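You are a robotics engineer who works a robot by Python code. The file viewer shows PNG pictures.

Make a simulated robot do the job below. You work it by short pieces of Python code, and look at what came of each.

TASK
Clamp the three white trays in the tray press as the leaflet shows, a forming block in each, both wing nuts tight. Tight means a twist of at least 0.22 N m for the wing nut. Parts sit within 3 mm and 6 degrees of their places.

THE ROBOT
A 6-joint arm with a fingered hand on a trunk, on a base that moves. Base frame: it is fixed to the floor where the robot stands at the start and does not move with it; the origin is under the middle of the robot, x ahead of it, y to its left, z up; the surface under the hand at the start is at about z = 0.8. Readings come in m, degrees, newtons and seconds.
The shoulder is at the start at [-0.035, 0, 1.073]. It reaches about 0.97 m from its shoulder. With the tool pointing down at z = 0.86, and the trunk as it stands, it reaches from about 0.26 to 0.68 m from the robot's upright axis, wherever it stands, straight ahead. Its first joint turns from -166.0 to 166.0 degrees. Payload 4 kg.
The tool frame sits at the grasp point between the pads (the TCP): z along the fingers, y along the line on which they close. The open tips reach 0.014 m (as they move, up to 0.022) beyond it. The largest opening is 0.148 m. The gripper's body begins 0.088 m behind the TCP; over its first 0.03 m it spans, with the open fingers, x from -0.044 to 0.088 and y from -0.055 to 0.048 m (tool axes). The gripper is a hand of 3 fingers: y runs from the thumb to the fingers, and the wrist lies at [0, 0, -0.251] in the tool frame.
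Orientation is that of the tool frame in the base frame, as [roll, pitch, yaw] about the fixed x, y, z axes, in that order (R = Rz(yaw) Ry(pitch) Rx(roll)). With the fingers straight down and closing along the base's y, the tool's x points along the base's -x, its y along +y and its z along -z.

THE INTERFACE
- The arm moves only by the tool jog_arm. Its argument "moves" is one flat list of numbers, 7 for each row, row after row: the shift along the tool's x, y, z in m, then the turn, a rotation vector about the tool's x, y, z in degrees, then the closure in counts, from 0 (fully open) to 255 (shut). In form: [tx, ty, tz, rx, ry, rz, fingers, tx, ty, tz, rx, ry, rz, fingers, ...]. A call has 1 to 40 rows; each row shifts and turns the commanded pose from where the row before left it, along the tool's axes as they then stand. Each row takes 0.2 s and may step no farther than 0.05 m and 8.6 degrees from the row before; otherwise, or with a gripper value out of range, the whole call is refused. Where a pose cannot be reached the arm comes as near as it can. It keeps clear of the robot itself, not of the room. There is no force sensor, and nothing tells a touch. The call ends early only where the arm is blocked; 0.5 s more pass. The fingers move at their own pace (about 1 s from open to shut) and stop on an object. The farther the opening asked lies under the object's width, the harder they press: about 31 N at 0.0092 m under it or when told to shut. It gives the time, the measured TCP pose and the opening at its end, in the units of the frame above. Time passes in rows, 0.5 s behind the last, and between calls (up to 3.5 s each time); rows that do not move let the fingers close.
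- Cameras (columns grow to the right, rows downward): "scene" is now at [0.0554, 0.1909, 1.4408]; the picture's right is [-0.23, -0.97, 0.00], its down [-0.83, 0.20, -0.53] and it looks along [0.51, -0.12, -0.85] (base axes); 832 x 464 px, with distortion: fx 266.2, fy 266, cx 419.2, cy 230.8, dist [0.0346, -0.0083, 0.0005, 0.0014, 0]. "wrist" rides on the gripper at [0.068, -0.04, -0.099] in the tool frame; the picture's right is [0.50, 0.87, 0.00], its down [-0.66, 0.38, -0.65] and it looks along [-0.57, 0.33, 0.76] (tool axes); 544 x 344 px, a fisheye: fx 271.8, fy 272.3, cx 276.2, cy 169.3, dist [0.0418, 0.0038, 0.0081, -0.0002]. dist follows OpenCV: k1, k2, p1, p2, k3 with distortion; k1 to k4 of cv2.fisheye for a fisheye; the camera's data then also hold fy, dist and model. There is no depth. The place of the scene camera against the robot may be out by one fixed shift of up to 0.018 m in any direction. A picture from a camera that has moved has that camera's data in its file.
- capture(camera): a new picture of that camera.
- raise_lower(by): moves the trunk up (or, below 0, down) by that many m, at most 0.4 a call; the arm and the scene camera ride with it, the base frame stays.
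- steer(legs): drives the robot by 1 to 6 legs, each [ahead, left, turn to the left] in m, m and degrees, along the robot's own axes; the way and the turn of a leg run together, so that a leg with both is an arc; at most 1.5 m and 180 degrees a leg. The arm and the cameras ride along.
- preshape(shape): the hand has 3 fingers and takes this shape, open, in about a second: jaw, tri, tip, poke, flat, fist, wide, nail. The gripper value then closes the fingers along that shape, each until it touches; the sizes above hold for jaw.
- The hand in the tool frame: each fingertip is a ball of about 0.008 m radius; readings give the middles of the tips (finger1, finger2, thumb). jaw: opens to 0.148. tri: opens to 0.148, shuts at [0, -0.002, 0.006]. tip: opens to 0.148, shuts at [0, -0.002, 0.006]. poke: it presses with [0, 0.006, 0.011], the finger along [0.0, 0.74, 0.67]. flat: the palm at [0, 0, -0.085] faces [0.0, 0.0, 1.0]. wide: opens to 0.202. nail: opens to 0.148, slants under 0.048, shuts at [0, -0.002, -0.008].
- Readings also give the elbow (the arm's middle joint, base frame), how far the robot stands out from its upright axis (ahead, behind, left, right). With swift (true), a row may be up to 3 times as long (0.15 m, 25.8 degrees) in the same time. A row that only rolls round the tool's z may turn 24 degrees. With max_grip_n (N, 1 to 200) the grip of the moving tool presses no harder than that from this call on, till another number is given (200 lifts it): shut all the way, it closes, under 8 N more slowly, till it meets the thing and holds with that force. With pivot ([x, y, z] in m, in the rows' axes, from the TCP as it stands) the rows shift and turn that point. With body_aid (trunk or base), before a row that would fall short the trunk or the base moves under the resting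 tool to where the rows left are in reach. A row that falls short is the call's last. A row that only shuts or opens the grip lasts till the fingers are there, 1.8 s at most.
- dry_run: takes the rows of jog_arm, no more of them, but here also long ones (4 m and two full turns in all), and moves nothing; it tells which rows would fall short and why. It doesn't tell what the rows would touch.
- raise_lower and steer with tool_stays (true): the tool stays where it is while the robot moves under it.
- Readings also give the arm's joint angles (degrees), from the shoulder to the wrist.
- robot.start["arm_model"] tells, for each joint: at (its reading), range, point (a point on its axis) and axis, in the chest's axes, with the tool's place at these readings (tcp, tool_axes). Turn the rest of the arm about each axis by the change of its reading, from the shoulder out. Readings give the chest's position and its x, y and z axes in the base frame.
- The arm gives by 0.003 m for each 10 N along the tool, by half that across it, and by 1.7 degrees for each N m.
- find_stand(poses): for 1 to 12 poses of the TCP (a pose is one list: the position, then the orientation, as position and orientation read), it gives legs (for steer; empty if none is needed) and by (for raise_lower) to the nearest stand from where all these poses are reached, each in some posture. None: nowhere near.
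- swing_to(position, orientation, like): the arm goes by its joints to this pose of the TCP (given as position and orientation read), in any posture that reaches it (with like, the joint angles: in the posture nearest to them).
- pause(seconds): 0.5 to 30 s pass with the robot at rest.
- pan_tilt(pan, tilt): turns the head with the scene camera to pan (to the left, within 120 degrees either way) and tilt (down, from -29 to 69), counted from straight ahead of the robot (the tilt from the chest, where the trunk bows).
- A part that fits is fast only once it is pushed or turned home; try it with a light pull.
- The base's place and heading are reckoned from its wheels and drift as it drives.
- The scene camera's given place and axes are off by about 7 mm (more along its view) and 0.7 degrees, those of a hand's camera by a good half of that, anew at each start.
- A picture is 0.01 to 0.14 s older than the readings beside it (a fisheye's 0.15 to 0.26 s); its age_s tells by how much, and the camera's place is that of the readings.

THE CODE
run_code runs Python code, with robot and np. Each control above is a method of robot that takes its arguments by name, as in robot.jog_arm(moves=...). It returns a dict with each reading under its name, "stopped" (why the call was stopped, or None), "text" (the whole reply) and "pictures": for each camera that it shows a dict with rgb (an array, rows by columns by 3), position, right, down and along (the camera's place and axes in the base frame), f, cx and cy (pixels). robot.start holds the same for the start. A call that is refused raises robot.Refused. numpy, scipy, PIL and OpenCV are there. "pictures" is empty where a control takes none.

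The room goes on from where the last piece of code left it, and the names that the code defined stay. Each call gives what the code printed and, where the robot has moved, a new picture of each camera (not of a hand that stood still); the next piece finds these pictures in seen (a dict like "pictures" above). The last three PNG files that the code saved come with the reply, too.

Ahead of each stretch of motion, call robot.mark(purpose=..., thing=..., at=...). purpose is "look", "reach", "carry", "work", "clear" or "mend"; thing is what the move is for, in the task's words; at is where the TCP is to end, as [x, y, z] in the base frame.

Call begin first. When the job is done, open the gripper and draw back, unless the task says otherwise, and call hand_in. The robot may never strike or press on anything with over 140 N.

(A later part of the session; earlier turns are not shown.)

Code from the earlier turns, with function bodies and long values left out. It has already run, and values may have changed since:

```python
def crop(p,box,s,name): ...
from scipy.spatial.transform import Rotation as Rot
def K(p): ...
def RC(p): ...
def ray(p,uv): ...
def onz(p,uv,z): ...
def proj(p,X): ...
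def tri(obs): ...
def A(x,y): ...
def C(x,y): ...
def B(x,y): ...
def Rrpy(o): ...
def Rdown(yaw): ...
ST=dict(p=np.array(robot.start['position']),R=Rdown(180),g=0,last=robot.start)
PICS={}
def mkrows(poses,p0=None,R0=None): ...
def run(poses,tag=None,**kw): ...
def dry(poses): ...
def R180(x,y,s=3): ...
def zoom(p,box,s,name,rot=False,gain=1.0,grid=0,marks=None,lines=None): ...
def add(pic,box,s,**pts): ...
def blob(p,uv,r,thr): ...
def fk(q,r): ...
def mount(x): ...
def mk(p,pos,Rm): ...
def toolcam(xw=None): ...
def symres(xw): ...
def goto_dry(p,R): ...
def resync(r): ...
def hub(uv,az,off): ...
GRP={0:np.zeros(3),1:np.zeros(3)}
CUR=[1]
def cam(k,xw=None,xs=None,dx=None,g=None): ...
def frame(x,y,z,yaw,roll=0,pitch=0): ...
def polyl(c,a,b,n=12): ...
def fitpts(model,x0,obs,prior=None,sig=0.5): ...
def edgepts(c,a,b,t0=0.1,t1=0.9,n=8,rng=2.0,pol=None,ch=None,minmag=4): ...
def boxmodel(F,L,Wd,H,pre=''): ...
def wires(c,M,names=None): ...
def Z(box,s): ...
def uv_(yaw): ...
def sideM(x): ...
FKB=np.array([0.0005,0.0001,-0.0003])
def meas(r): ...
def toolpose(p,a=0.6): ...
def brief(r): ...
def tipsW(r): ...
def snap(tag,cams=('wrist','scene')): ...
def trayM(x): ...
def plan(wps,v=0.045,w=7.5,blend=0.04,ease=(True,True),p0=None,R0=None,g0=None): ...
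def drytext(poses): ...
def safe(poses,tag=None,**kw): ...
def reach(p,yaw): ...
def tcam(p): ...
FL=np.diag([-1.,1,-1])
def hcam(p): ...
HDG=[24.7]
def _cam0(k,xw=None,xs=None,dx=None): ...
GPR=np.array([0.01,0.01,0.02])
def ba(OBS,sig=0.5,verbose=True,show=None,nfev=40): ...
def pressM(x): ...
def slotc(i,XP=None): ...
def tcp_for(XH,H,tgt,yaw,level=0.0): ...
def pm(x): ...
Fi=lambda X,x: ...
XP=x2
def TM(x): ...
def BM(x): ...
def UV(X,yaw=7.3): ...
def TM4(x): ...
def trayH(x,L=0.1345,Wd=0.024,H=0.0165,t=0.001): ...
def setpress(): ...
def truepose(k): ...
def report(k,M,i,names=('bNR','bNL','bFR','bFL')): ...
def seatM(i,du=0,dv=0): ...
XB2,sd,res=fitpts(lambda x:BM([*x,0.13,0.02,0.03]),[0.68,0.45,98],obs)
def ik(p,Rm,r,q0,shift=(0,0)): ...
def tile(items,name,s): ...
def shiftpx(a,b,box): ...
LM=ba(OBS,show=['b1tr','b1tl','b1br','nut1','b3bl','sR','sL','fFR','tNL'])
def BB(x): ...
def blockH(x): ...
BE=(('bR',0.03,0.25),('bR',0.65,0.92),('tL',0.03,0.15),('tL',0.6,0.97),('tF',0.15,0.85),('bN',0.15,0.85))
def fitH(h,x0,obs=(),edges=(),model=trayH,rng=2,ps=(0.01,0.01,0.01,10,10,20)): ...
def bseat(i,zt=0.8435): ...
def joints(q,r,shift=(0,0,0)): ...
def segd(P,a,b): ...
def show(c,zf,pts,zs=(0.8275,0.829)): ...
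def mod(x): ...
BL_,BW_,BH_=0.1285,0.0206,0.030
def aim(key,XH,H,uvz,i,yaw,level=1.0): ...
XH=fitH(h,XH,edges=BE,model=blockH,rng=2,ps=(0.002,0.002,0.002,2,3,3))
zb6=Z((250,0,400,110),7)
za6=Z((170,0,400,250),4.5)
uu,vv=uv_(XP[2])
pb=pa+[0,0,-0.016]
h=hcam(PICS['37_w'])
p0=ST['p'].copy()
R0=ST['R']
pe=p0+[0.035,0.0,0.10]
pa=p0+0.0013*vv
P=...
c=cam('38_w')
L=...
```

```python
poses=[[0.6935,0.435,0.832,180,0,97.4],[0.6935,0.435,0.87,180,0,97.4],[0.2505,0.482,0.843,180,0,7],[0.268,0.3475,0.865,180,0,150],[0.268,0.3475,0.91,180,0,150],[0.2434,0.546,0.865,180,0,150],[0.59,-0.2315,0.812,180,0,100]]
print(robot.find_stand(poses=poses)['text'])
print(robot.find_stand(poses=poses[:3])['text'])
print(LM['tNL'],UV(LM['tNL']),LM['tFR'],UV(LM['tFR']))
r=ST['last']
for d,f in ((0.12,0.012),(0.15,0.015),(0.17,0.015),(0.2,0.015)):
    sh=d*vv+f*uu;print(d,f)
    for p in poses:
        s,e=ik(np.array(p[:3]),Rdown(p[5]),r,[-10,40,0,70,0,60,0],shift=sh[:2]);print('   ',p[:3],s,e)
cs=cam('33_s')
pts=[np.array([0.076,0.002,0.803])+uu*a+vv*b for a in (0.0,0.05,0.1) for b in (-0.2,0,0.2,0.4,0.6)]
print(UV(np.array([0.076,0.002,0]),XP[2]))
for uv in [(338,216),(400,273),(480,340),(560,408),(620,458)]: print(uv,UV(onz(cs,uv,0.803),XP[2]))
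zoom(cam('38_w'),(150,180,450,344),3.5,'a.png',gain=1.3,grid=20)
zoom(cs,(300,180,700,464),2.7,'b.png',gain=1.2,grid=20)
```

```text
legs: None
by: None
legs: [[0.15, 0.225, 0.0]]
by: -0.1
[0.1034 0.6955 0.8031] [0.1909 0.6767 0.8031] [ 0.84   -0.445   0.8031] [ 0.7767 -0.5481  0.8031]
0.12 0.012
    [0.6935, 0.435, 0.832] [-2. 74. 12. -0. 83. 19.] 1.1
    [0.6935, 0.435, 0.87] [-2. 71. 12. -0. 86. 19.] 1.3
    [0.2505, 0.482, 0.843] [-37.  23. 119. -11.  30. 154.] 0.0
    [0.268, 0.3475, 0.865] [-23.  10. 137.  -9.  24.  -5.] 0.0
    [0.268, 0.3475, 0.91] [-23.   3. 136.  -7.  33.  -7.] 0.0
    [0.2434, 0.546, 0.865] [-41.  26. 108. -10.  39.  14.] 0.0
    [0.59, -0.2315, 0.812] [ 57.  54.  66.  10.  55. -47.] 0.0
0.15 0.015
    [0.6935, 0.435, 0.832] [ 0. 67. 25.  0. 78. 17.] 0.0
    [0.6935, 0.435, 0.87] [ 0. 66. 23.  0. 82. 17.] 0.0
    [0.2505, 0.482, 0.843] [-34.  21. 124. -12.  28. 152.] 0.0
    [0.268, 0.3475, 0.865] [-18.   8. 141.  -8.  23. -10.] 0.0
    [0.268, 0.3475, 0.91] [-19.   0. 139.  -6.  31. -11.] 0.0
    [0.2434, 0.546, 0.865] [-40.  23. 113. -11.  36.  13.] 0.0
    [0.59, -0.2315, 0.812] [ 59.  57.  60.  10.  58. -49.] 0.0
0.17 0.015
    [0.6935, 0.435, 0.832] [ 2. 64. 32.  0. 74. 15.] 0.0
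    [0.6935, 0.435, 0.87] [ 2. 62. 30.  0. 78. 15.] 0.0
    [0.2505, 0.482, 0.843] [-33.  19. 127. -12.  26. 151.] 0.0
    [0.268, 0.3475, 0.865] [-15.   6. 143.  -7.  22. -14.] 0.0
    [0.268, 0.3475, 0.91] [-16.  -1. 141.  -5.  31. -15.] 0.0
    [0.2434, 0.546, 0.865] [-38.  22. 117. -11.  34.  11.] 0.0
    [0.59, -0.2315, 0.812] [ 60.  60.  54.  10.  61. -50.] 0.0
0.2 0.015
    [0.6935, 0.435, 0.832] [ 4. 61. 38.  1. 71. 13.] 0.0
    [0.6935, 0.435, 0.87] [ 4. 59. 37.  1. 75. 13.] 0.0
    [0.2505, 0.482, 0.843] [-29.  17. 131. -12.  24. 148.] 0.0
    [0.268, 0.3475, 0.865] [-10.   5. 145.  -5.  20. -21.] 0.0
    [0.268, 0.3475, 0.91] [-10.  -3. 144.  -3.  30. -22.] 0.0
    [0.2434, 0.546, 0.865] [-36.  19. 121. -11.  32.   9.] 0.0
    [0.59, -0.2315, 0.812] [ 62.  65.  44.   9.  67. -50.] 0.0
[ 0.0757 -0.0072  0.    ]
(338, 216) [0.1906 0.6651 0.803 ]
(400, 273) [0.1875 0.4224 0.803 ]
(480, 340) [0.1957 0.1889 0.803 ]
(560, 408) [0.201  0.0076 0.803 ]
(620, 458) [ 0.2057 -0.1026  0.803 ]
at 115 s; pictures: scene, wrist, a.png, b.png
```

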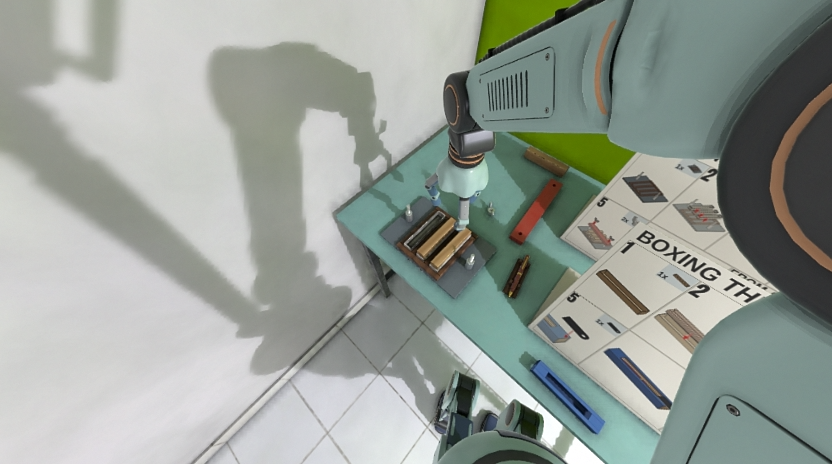

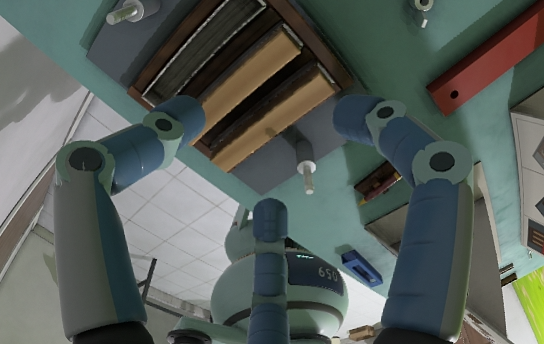

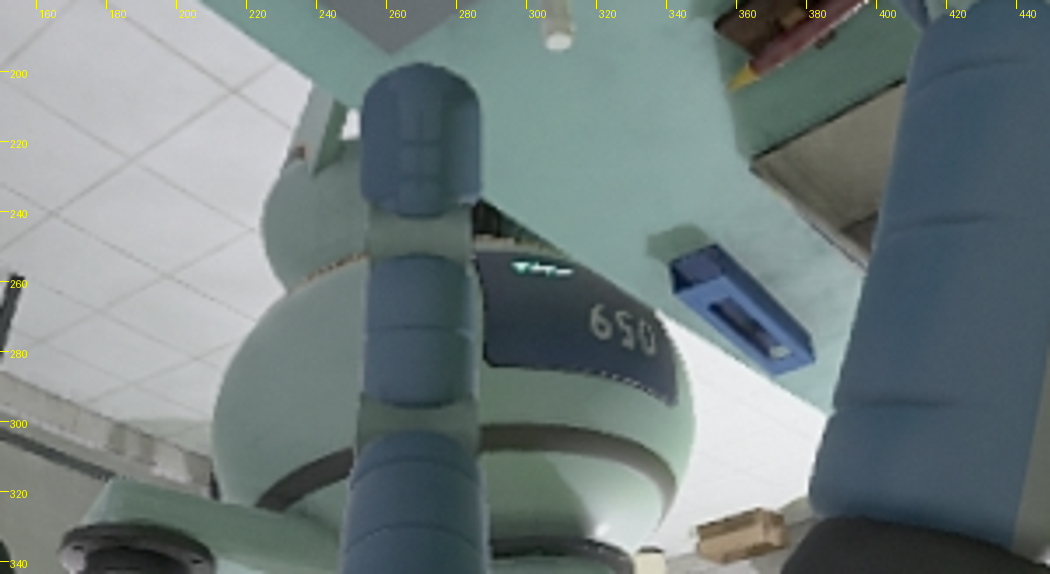

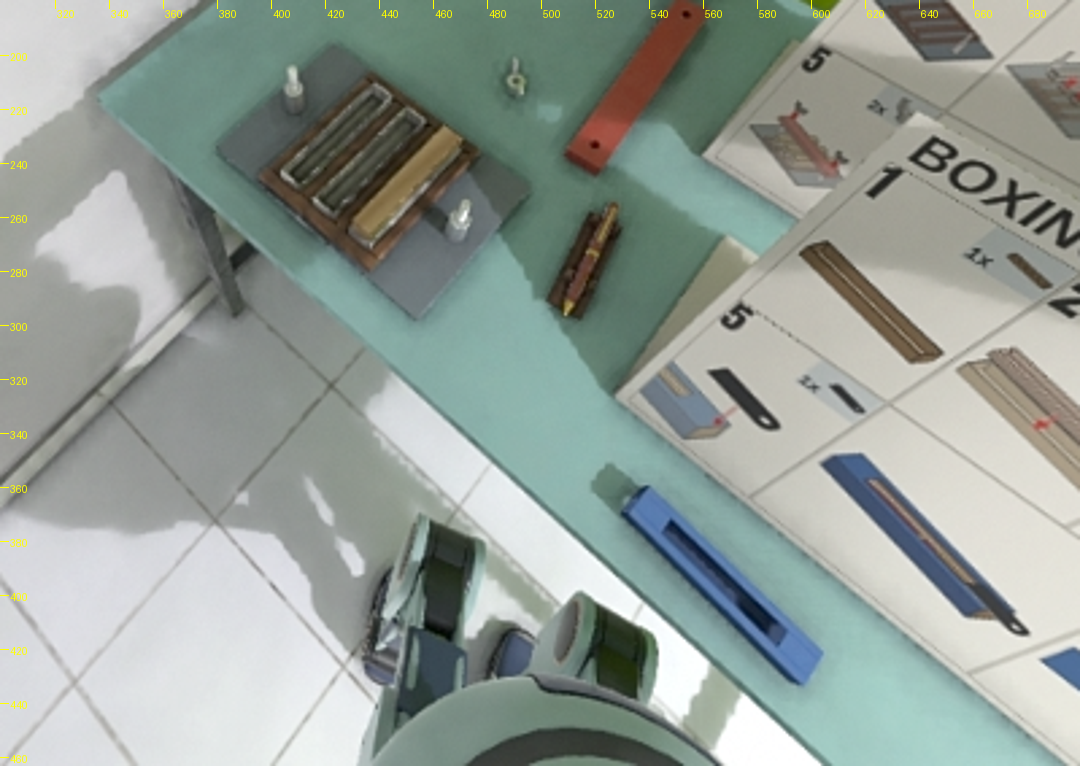

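```python
sh=0.16*vv+0.017*uu
leg=Rot.from_euler('z',-24.7,degrees=True).apply(sh);print(leg)
robot.mark(purpose='reach',thing='forming block',at=[0.6935,0.435,0.832])
r=robot.steer(legs=[[float(leg[0]),float(leg[1]),0.0]],tool_stays=True)
print(r['text'])
print(HDG,GRP,GPR,FKB)
```

```text
[0.0649 0.1472 0.    ]
clock: 119.2
position: [0.2922, 0.4359, 0.9422]
orientation: [179.9, 0.1, 25.0]
opening: 0.0669
shape: jaw
fingertips: [[0.0361, 0.0211, 0.0057], [-0.0344, 0.0216, 0.0057], [0.0002, -0.0414, 0.0067]]
joint angles: [-26.2, 5.3, 0.0, 124.4, -6.4, 41.8, 120.4]
elbow: [0.1435, 0.2255, 1.4259]
trunk travel left (down, up): [-0.225, 0.092]
robot x, y, heading: [0.0746, 0.1582, 24.7]
stands out: [0.41, 0.302, 0.374, 0.26]
chest position: [0.0144, 0.133, 1.0768]
chest axes: [[0.895, 0.4127, -0.169], [-0.4188, 0.9081, -0.0003], [0.1533, 0.0711, 0.9856]]
head pan, tilt: [24.9, 59.9]
[24.7] {0: array([-0.0022,  0.0015, -0.0108]), 1: array([-0.0008,  0.0006, -0.0102]), 2: array([0., 0., 0.])} [0.01 0.01 0.02] [ 0.0005  0.0001 -0.0003]
at 119 s; pictures: scene, wrist
```

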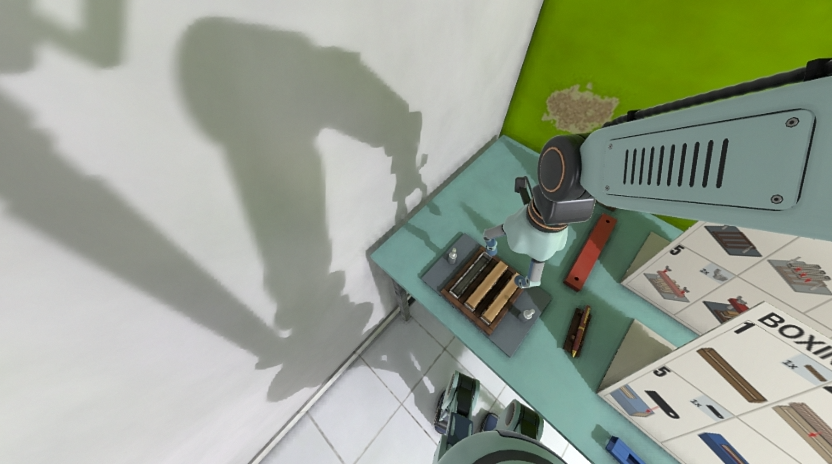

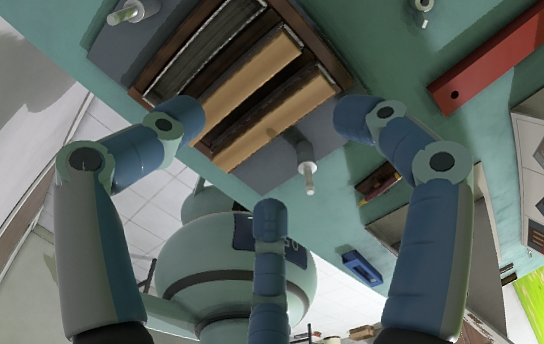

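```python
m=meas(r);print(m[0],m[1].as_euler('xyz',degrees=True),'old cmd',ST['p'],'old meas',PICS['38_w']['tcp'])
oldcmd=(ST['p'].copy(),ST['R'])
ST['p']=m[0].copy();ST['R']=m[1];ST['last']=r
GRP[3]=np.zeros(3);CUR[0]=3
snap('39')
import cv2
g0=cv2.cvtColor(PICS['38_w']['rgb'],cv2.COLOR_RGB2GRAY);g1=cv2.cvtColor(PICS['39_w']['rgb'],cv2.COLOR_RGB2GRAY)
c8=cam('38_w');c9=cam('39_w')
M=pressM(XP);B0=bseat(0,0.8448);B1=bseat(-1,0.8448)
cand={k:LM[k] for k in ['sR','svR','sL','svL','hN','nut1','pNR','fFR','fNL','barNR','pNL']}
cand.update({'B0FR':B0['tFR'],'B1FR':B1['tFR'],'B1NR':B1['tNR'],'B1NL':B1['tNL'],'T1FR':seatM(1)['tFR'],'T1NL':seatM(1)['tNL']})
names=list(cand);p0_=np.array([proj(c8,cand[k]) for k in names],np.float32)
p1_,st,er=cv2.calcOpticalFlowPyrLK(g0,g1,p0_.reshape(-1,1,2),None,winSize=(11,11),maxLevel=1)
p1_=p1_.reshape(-1,2)
for k,a,b,e in zip(names,p0_,p1_,er.ravel()): print(k,np.round(a,1),np.round(b-a,2),round(float(e),1),np.round((onz(c9,b,cand[k][2])-cand[k])*1000,1))
zoom(c8,(60,0,544,230),2.3,'a.png',gain=1.3,marks=p0_)
```

```text
[0.2925 0.4367 0.9416] [179.9323   0.0869  25.0113] old cmd [0.2913 0.439  0.9426] old meas [0.2904 0.4387 0.9426]
sR [309.7 190.9] [0.93 0.51] 5.3 [ 2.4 -2.2  0. ]
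svR [306.4 166.6] [0.66 0.32] 4.0 [ 2.2 -2.1  0. ]
sL [110.4  19.8] [0.59 0.93] 5.1 [ 2.4 -3.   0. ]
svL [132.6  10.1] [0.35 0.88] 7.5 [ 2.2 -2.9  0. ]
hN [453.8  93.6] [0.34 0.36] 3.3 [ 1.4 -2.3  0. ]
nut1 [424.5  -0.3] [0.38 0.45] 7.1 [ 1.5 -2.6  0. ]
pNR [261.2 195.2] [0.19 0.04] 1.3 [ 2.3 -1.3  0. ]
fFR [352.6  82.4] [0.67 0.44] 1.4 [ 2.  -2.5  0. ]
fNL [125.8  93.1] [0.54 0.82] 1.7 [ 2.4 -2.8  0. ]
barNR [444.7 115.8] [ 0.17 -0.31] 1.6 [ 1.4 -1.3  0. ]
pNL [85.4 56.6] [0.35 0.72] 1.2 [ 2.4 -2.8  0. ]
B0FR [300.2  52.6] [0.64 0.91] 3.7 [ 1.9 -2.8  0. ]
B1FR [333.9  92.4] [0.94 0.6 ] 3.1 [ 2.1 -2.6  0. ]
B1NR [224.9 172.9] [0.5 0.6] 1.9 [ 2.2 -2.3  0. ]
B1NL [208.8 160.8] [0.24 0.13] 3.0 [ 2.5 -1.8  0. ]
T1FR [266.1   4.9] [0.46 0.48] 7.8 [ 2.  -2.7  0. ]
T1NL [140.7  96.2] [0.56 0.59] 3.4 [ 2.5 -2.7  0. ]
at 119 s; pictures: a.png
```

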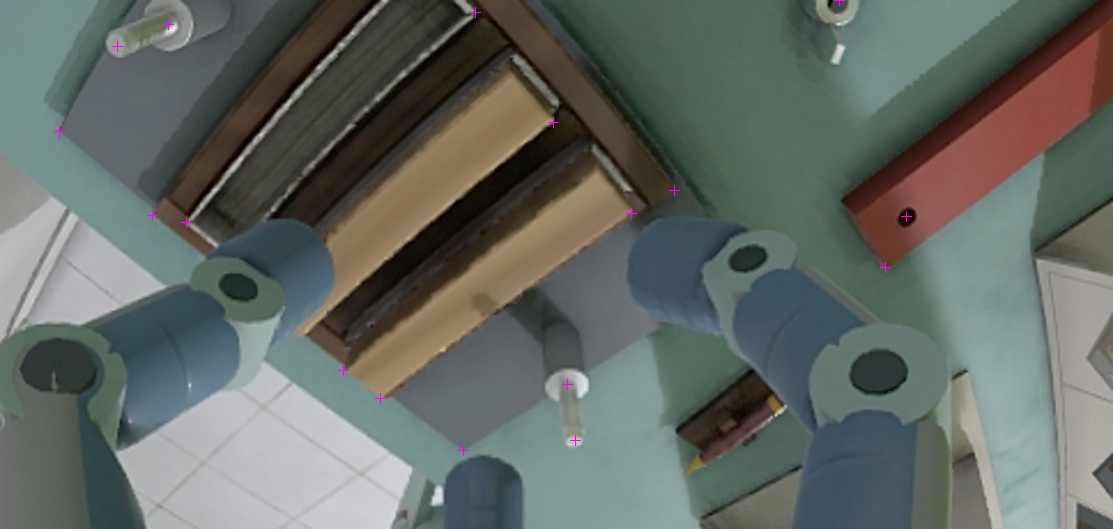

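```python
D=np.array([0.0022,-0.0025,0])
for g in (0,1,2): GRP[g]=GRP[g]+D
for k in LM: LM[k]=LM[k]+D
XP[:2]+=D[:2];XB2=np.array(XB2,float);XB2[:2]+=D[:2]
Rg=Rdown(97.4);yv=Rg.apply([0,1,0])
pg=np.array([XB2[0],XB2[1],0.831])+0.006*yv
robot.mark(purpose='reach',thing='forming block',at=[round(float(x),4) for x in pg])
wps=[((0.58,0.432,0.935),Rdown(85),None),(pg+[-0.004,0,0.036],Rg,None,0.03)]
P=plan(wps,blend=0.06);print(len(P))
r=safe(P,'to b2')
if r:
    snap('40');c=cam('40_w')
    zoom(c,(0,0,544,344),2,'a.png',gain=1.2,lines=wires(c,BM([XB2[0],XB2[1],XB2[2],BL_,BW_,BH_])))
```

```text
14
t 122.3 stop None pos [0.6897 0.4332 0.8664] ori [-179.7    0.1   97.3] open 0.0669 q [0.8, 61.2, 0.0, 32.2, 0.1, 77.2, 16.6]
   err mm [-1.1  0.9 -0.6] deg [-0.2  0.3 -0.1] tips [[0.0361, 0.0211, 0.0057], [-0.0344, 0.0216, 0.0057], [0.0002, -0.0414, 0.0067]] chest [0.0143, 0.1326, 1.0767]
at 122 s; pictures: scene, wrist, a.png
```

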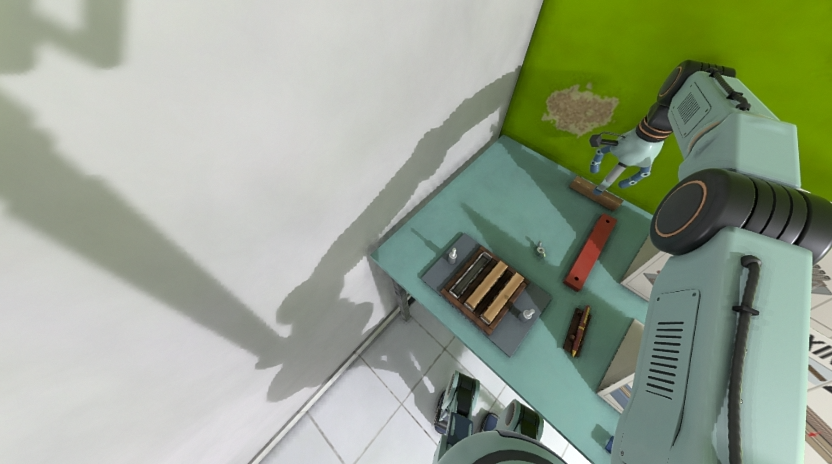

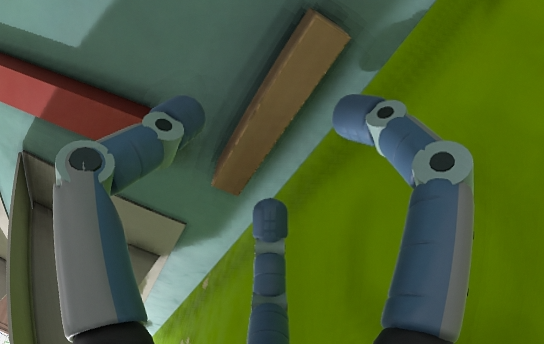

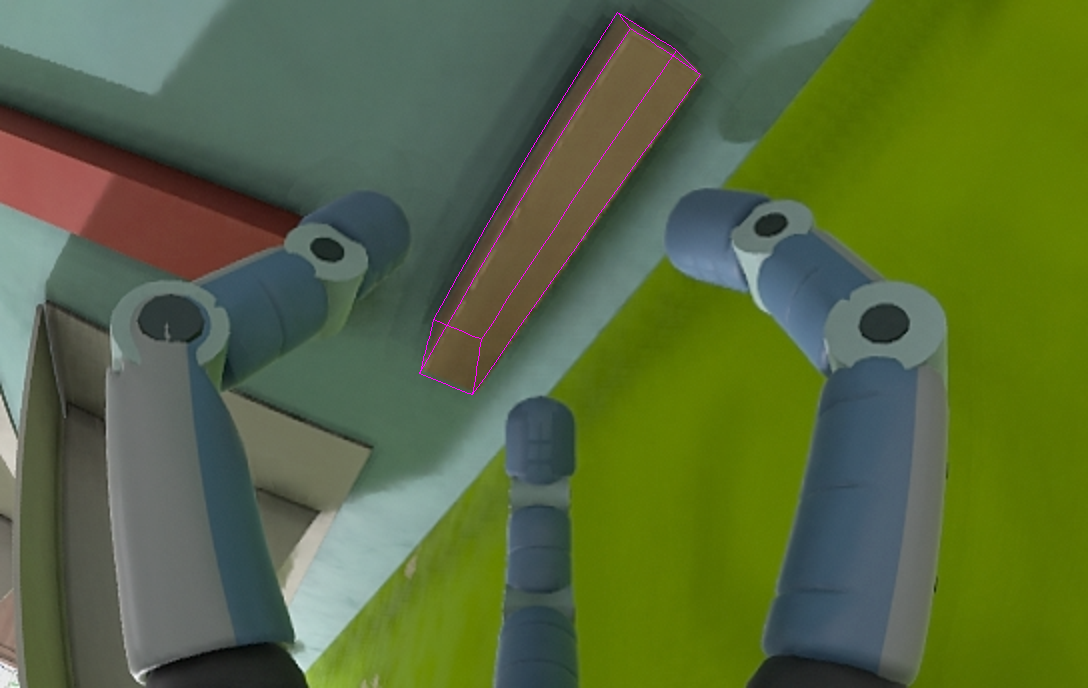

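```python
mod=lambda x: BM([x[0],x[1],x[2],BL_,BW_,BH_])
x=np.array(XB2,float)
for it in range(3):
    M=mod(x);ob=[]
    for n,a,b in (('tN',.15,.85),('bF',.15,.85),('tR',.05,.95),('bL',.05,.95)):
        ob+=[(c,n,u) for u in edgepts(c,*M[n],t0=a,t1=b,n=5,rng=2.5)]
    x,sd,res=fitpts(mod,x,ob)
print(x,XB2,np.round(res,1))
tp,tR=truepose('40_w');off=tp-ST['p'];print(off)
assert np.linalg.norm(x[:2]-XB2[:2])<0.003
Rg=Rdown(x[2]);yv=Rg.apply([0,1,0])
pg=np.array([x[0],x[1],0.8312])+0.007*yv-off*[1,1,0]
P=plan([(pg,Rg,None)],v=0.016,ease=(False,True))
P+=[(pg,Rg,255)]
r=safe(P,'grip b2',max_grip_n=7)
if r:
    snap('41',('wrist',))
    h=hcam(PICS['41_w'])
    XH=fitH(h,[0,-0.007,0.001,0,0,0],edges=BE,model=blockH,rng=3,ps=(0.003,0.003,0.003,3,3,3))
    zoom(h,(130,0,420,290),3.5,'a.png',gain=1.2,lines=wires(h,blockH(XH)))
```

```text
[ 0.6896  0.4315 97.4152] [ 0.6888  0.4315 97.4199] [ 1.7  1.7  1.8  1.7  1.7 -0.3 -0.4 -0.3 -0.2 -1.3 -0.1 -0.3  0.  -0.2
 -0.2  0.1  0.   0.2  0.2  0.3]
[-0.0007  0.0005 -0.0004]
t 125.1 stop None pos [0.6968 0.4332 0.8302] ori [-179.8    0.1   97.2] open 0.0291 q [1.0, 66.1, 0.0, 28.1, 0.1, 76.3, 16.5]
   err mm [-0.3  1.3 -1. ] deg [-0.1  0.2 -0.2] tips [[0.0179, 0.0113, 0.0069], [-0.0182, 0.0108, 0.0058], [-0.0004, -0.024, 0.0057]] chest [0.0142, 0.1325, 1.0767]
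inhand [-0.0001 -0.0064  0.0012 -1.1491  0.4075 -0.2223] [0.0003 0.0004 0.0006 0.2651 0.6761 0.7341] rms 0.58 29
at 125 s; pictures: scene, wrist, a.png
```

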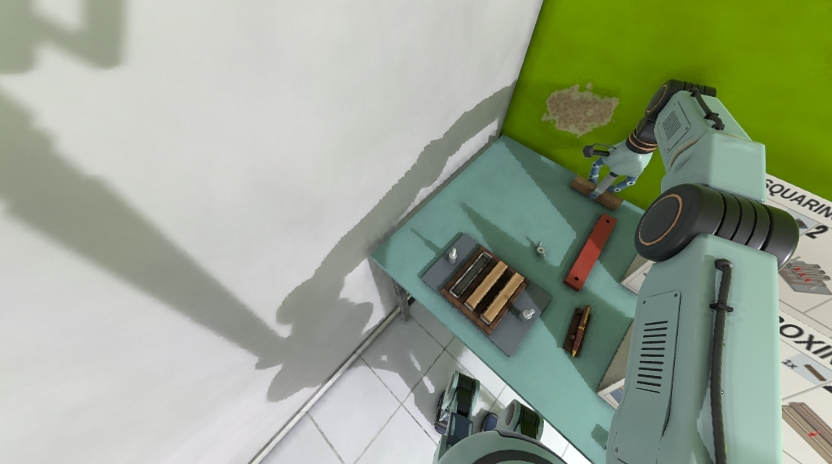

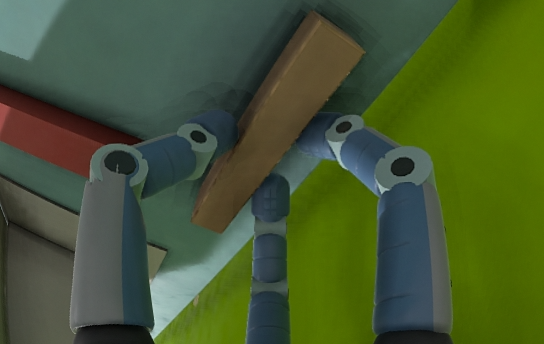

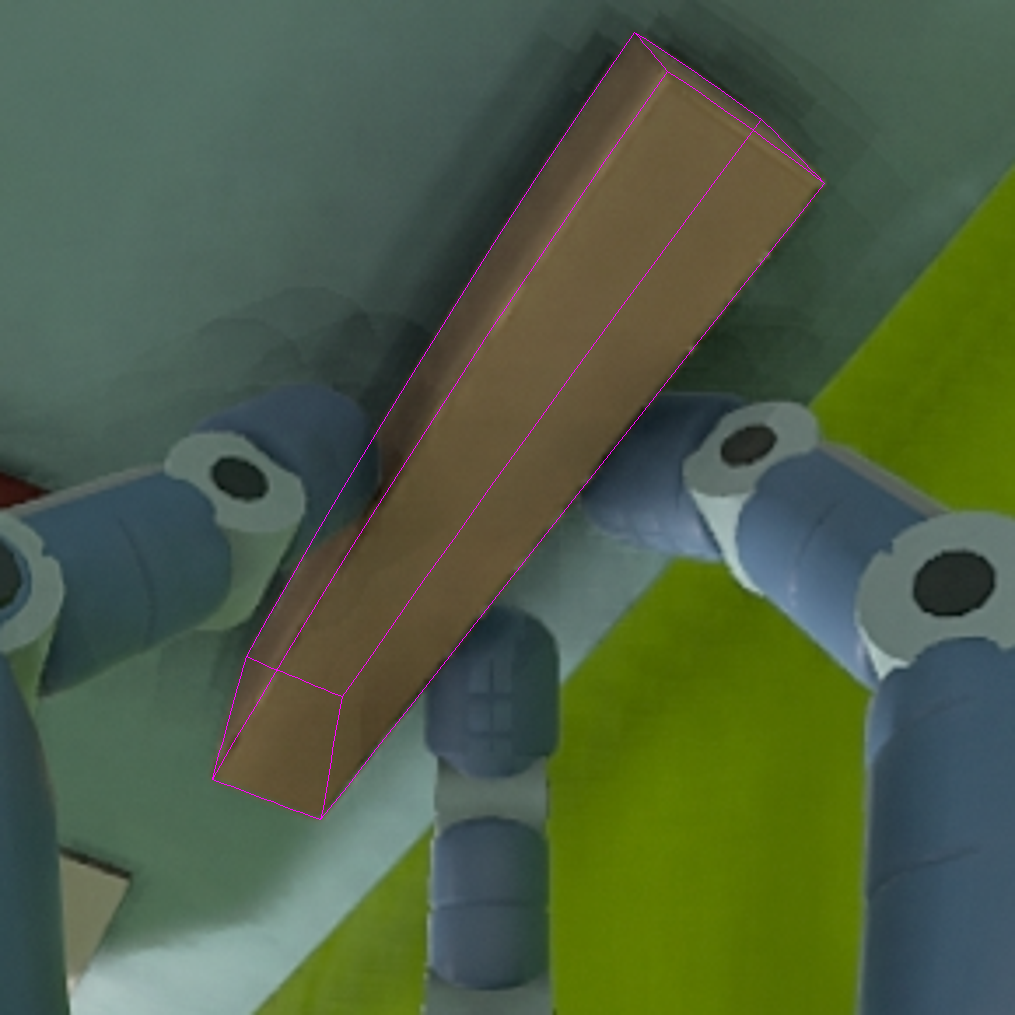

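```python
tc=toolcam()
def onplane(c,uv,n,d):
    dd=ray(c,uv)[0];o=np.array(c['position']);n=np.array(n,float);return o+dd*(d-o@n)/(dd@n)
im=PICS['41_w']
zoom(im,(50,90,260,344),4,'a.png',gain=1.3,grid=10)
for nm,uv in (('dip',(198.3,136.3)),('pip',(118.5,162.0))):
    print(nm,[np.round(onplane(tc,uv,[1,0,0],x),4) for x in (0.008,0.010,0.012)])
print(im['tips'])
zoom(cam('41_s'),(575,125,665,215),10,'b.png',gain=1.3)
zoom(cam('39_s'),(470,190,580,300),9,'c.png',gain=1.3)
```

```text
dip [array([ 0.008 , -0.0343, -0.0149]), array([ 0.01  , -0.0344, -0.0175]), array([ 0.012 , -0.0344, -0.0202])]
pip [array([ 0.008 , -0.0544, -0.0422]), array([ 0.01  , -0.0539, -0.0439]), array([ 0.012 , -0.0533, -0.0457])]
[[ 0.0179  0.0113  0.0069]
 [-0.0182  0.0108  0.0058]
 [-0.0004 -0.024   0.0057]]
Traceback (most recent call last):
  File "code105", line 9, in <module>
    zoom(cam('41_s'),(575,125,665,215),10,'b.png',gain=1.3)
         ~~~^^^^^^^^
  File "code22", line 6, in cam
    p=PICS[k] if isinstance(k,str) else k
      ~~~~^^^
KeyError: '41_s'
at 125 s; pictures: a.png
```

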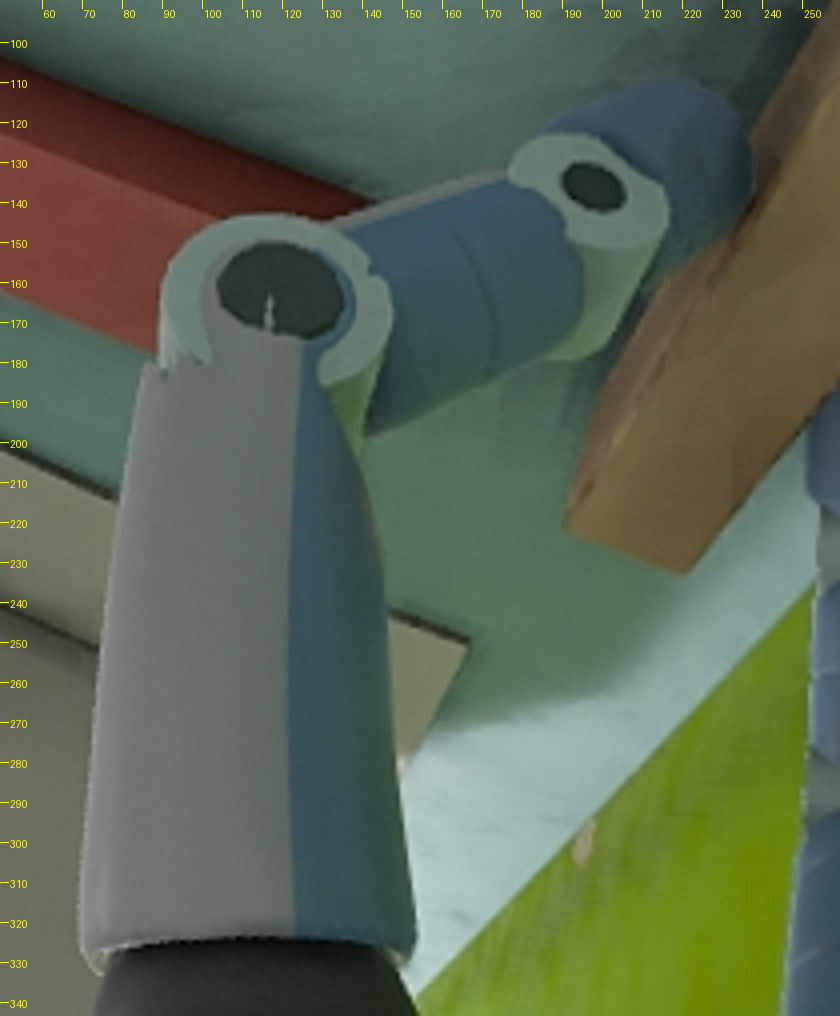

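```python
s=slotc(1)
XH0=XH.copy();XH0[4]=0;XH0[5]=0;XH0[3]=-0.5
ph,Rh=tcp_for(XH0,BH_,[s[0],s[1],0.839],XP[2]+180)
print(ph,Rh.as_euler('xyz',degrees=True))
robot.mark(purpose='carry',thing='forming block',at=[round(float(ph[0]),4),round(float(ph[1]),4),0.8435])
wps=[(pg+[-0.002,0,0.045],None,None,0.025),((0.63,0.44,0.925),Rdown(88),None),(ph+[0.05,0.0,0.065],Rdown(11),None),(ph+[0,0,0.03],Rh,None,0.03),(ph,Rh,None,0.018)]
P=plan(wps,blend=0.03);print(len(P))
r=safe(P,'carry b2')
if r:
    snap('42');h=hcam(PICS['42_w']);c=cam('42_w')
    zoom(h,(130,0,430,290),3.5,'a.png',gain=1.4,lines=wires(h,blockH(XH))+wires(c,seatM(1),['tR','tL','tN','tF'])+wires(c,bseat(0,0.8448),['tR','tL','tN','tF']))
    zoom(h,(270,0,400,110),8,'b.png',gain=1.5,grid=10)
    zoom(h,(180,130,300,245),8,'c.png',gain=1.5,grid=10)
```

```text
[0.2534 0.4801 0.8678] [-180.        0.        7.4643]
19
t 129.2 stop None pos [0.2526 0.478  0.8681] ori [179.7   0.1   7.6] open 0.026 q [-34.0, 16.3, 0.0, 125.3, -10.8, 31.1, 150.1]
   err mm [-0.8 -2.   0.3] deg [-0.3  0.1  0.1] tips [[0.01, 0.0084, 0.0058], [-0.0151, 0.0077, 0.004], [-0.0002, -0.024, 0.0062]] chest [0.0139, 0.1318, 1.0775]
at 129 s; pictures: scene, wrist, a.png, b.png, c.png
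```

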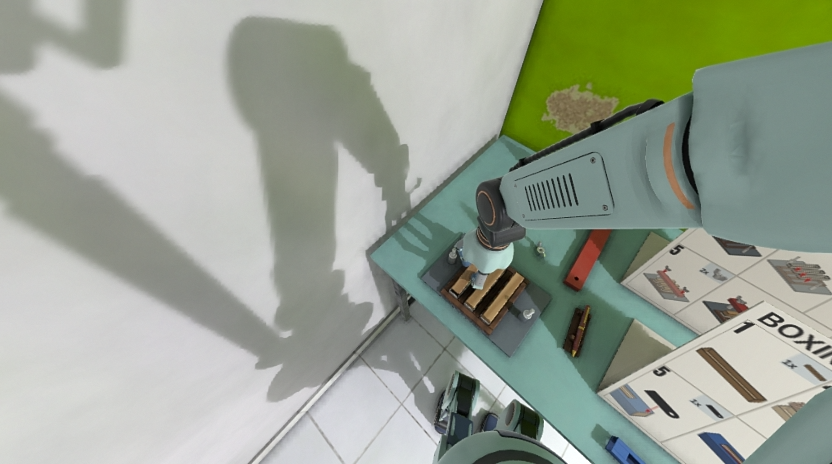

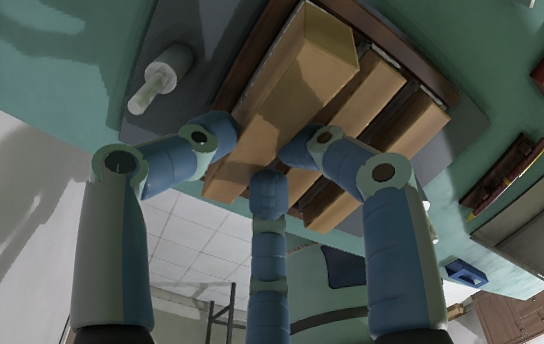

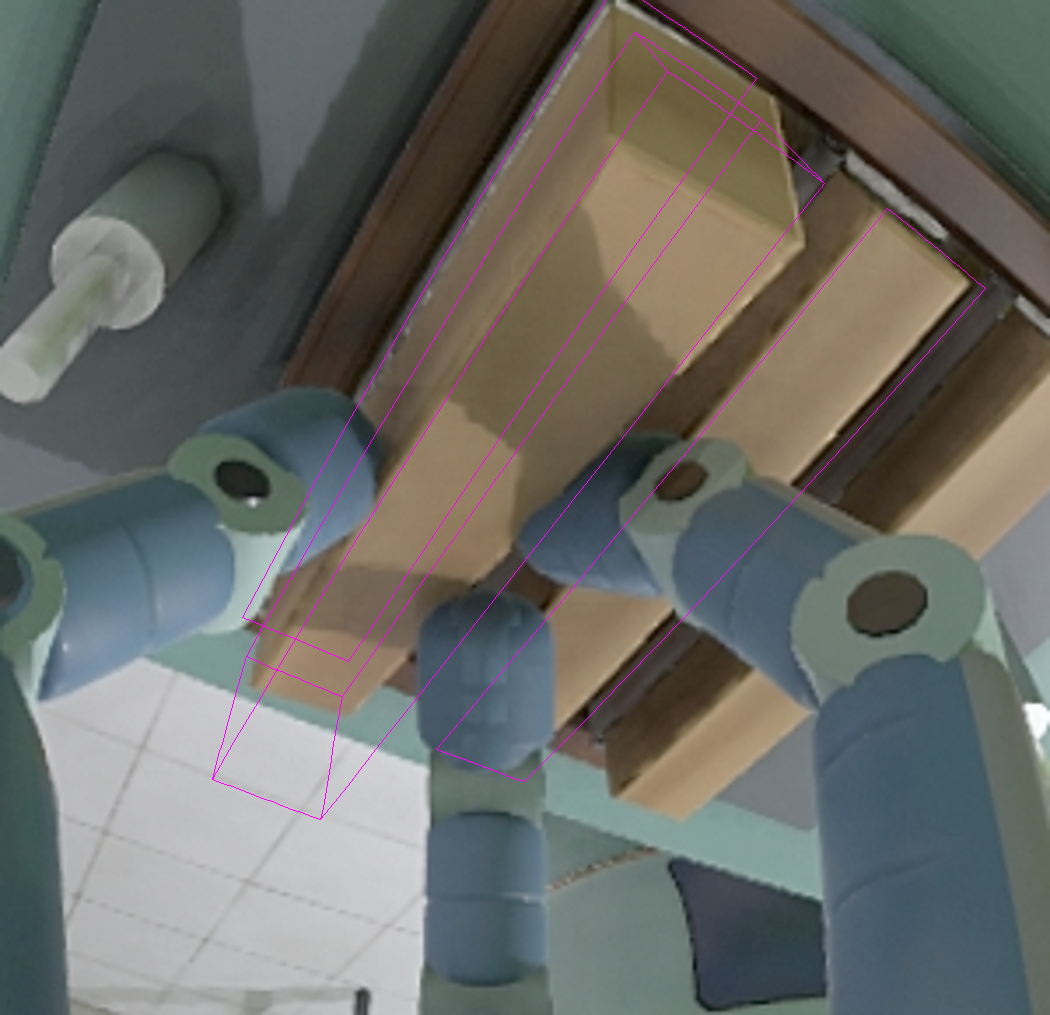

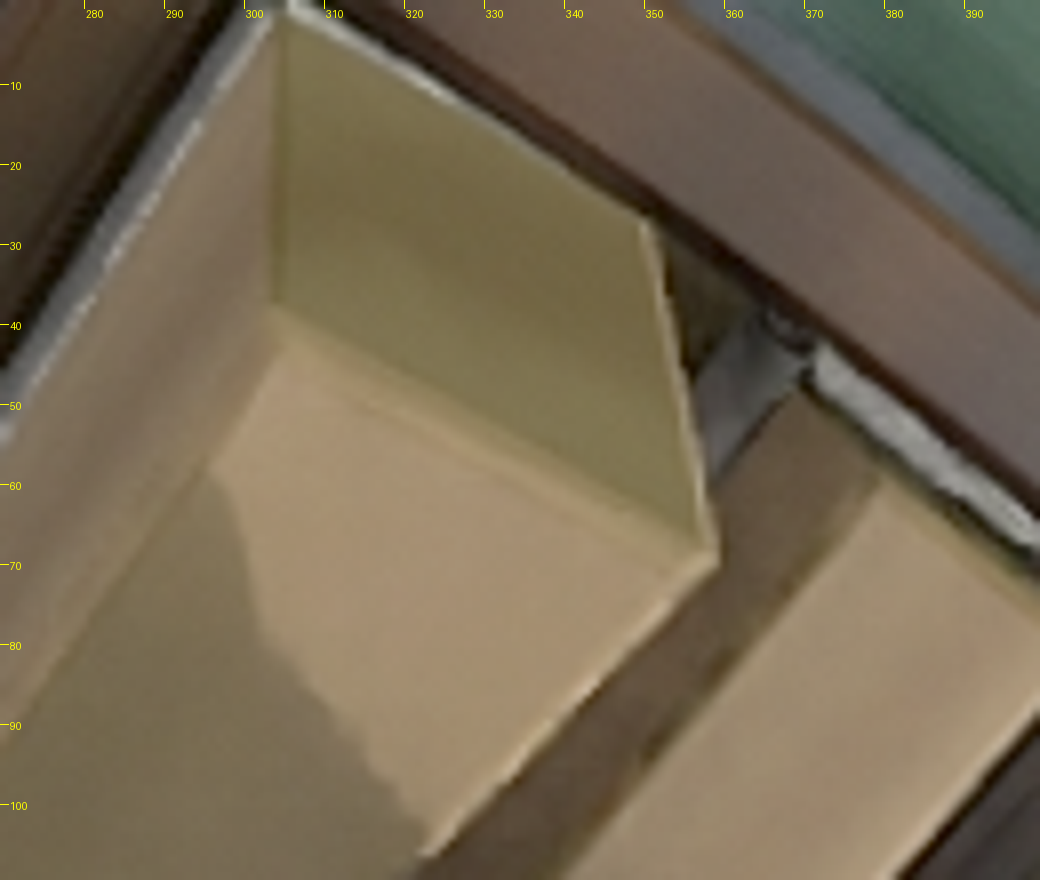

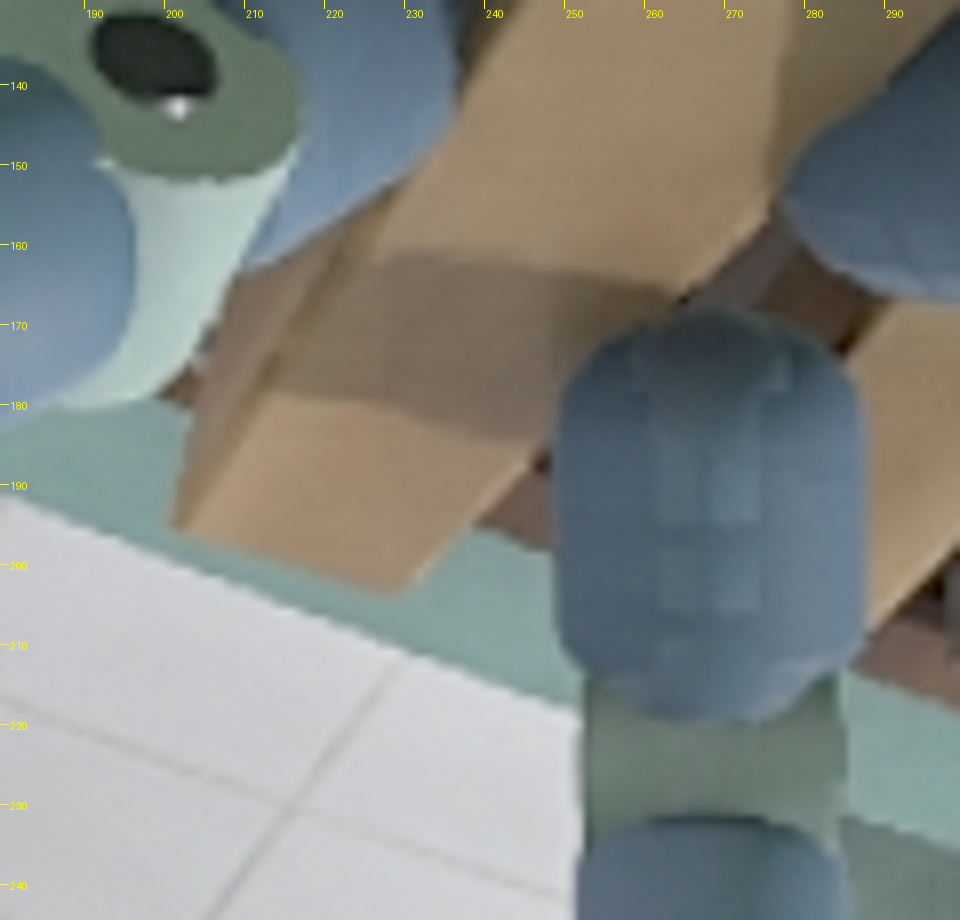

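```python
za=Z((270,0,400,110),8);zb=Z((180,130,300,245),8)
obs=[(h,'tNR',za(274,322)),(h,'tNL',za(722,560)),(h,'bNR',za(277,15)),(h,'bNL',za(651,222)),(h,'tFR',zb(167,530)),(h,'tFL',zb(400,601))]
x,sd,res=fitpts(blockH,[0,-0.007,0,0,0,10],obs,prior=([0,-0.007,0,0,0,0],[0.02,0.01,0.02,10,20,40]));print(x,sd,res)
XH=fitH(h,x,obs=obs,edges=(('bR',0.03,0.3),('tL',0.03,0.15),('tL',0.5,0.6),('tF',0.15,0.85),('bN',0.15,0.85),('vNL',.2,.8),('vFR',.2,.7)),model=blockH,rng=2,ps=(0.01,0.01,0.01,10,20,20))
report('42_w',blockH(XH),1,('bNR','bNL','bFR','bFL','tNR','tNL','tFR','tFL'))
cs=cam('42_s')
tp,tR=truepose('42_w');RhH=tR*Rot.from_matrix(FL)
MW={k:tp+RhH.apply(np.array(v)) for k,v in blockH(XH).items()}
zoom(h,(130,0,430,290),3.5,'a.png',gain=1.4,lines=wires(h,blockH(XH)))
zoom(cs,(425,225,535,335),9,'b.png',gain=1.4)
zoom(cs,(425,225,535,335),9,'c.png',gain=1.4,lines=wires(cs,MW)+wires(cs,seatM(1),['tR','tL','tN'])+wires(cs,bseat(-1,0.8448),['tR','tL','tN','tF']))
```

```text
[ 0.0027 -0.0075 -0.003   1.8356 -2.3727 17.5116] [0.0002 0.0002 0.0007 0.1554 0.5822 0.3189] [ 0.2955 -0.125  -1.4069  1.1481  2.2691 -0.4386 -0.7025 -0.2948  0.2238
  0.0178 -0.0448  0.2645  0.0672 -0.0227 -0.0758  0.0918 -0.0593  0.2189]
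inhand [ 0.0023 -0.0077 -0.0025  1.717  -2.9953 17.7312] [0.0001 0.0002 0.0004 0.1638 0.57   0.2716] rms 0.7 41
bNR [0.0665 0.0148 0.8568]
bNL [ 0.0677 -0.0058  0.8559]
bFR [-0.0558  0.0096  0.8179]
bFL [-0.0547 -0.011   0.817 ]
tNR [0.0575 0.013  0.8854]
tNL [ 0.0587 -0.0076  0.8844]
tFR [-0.0648  0.0078  0.8464]
tFL [-0.0637 -0.0127  0.8455]
true-cmd mm [-0.4744 -1.2085  0.1626] [-0.296   0.0511  0.1175]
at 129 s; pictures: a.png, b.png, c.png
```

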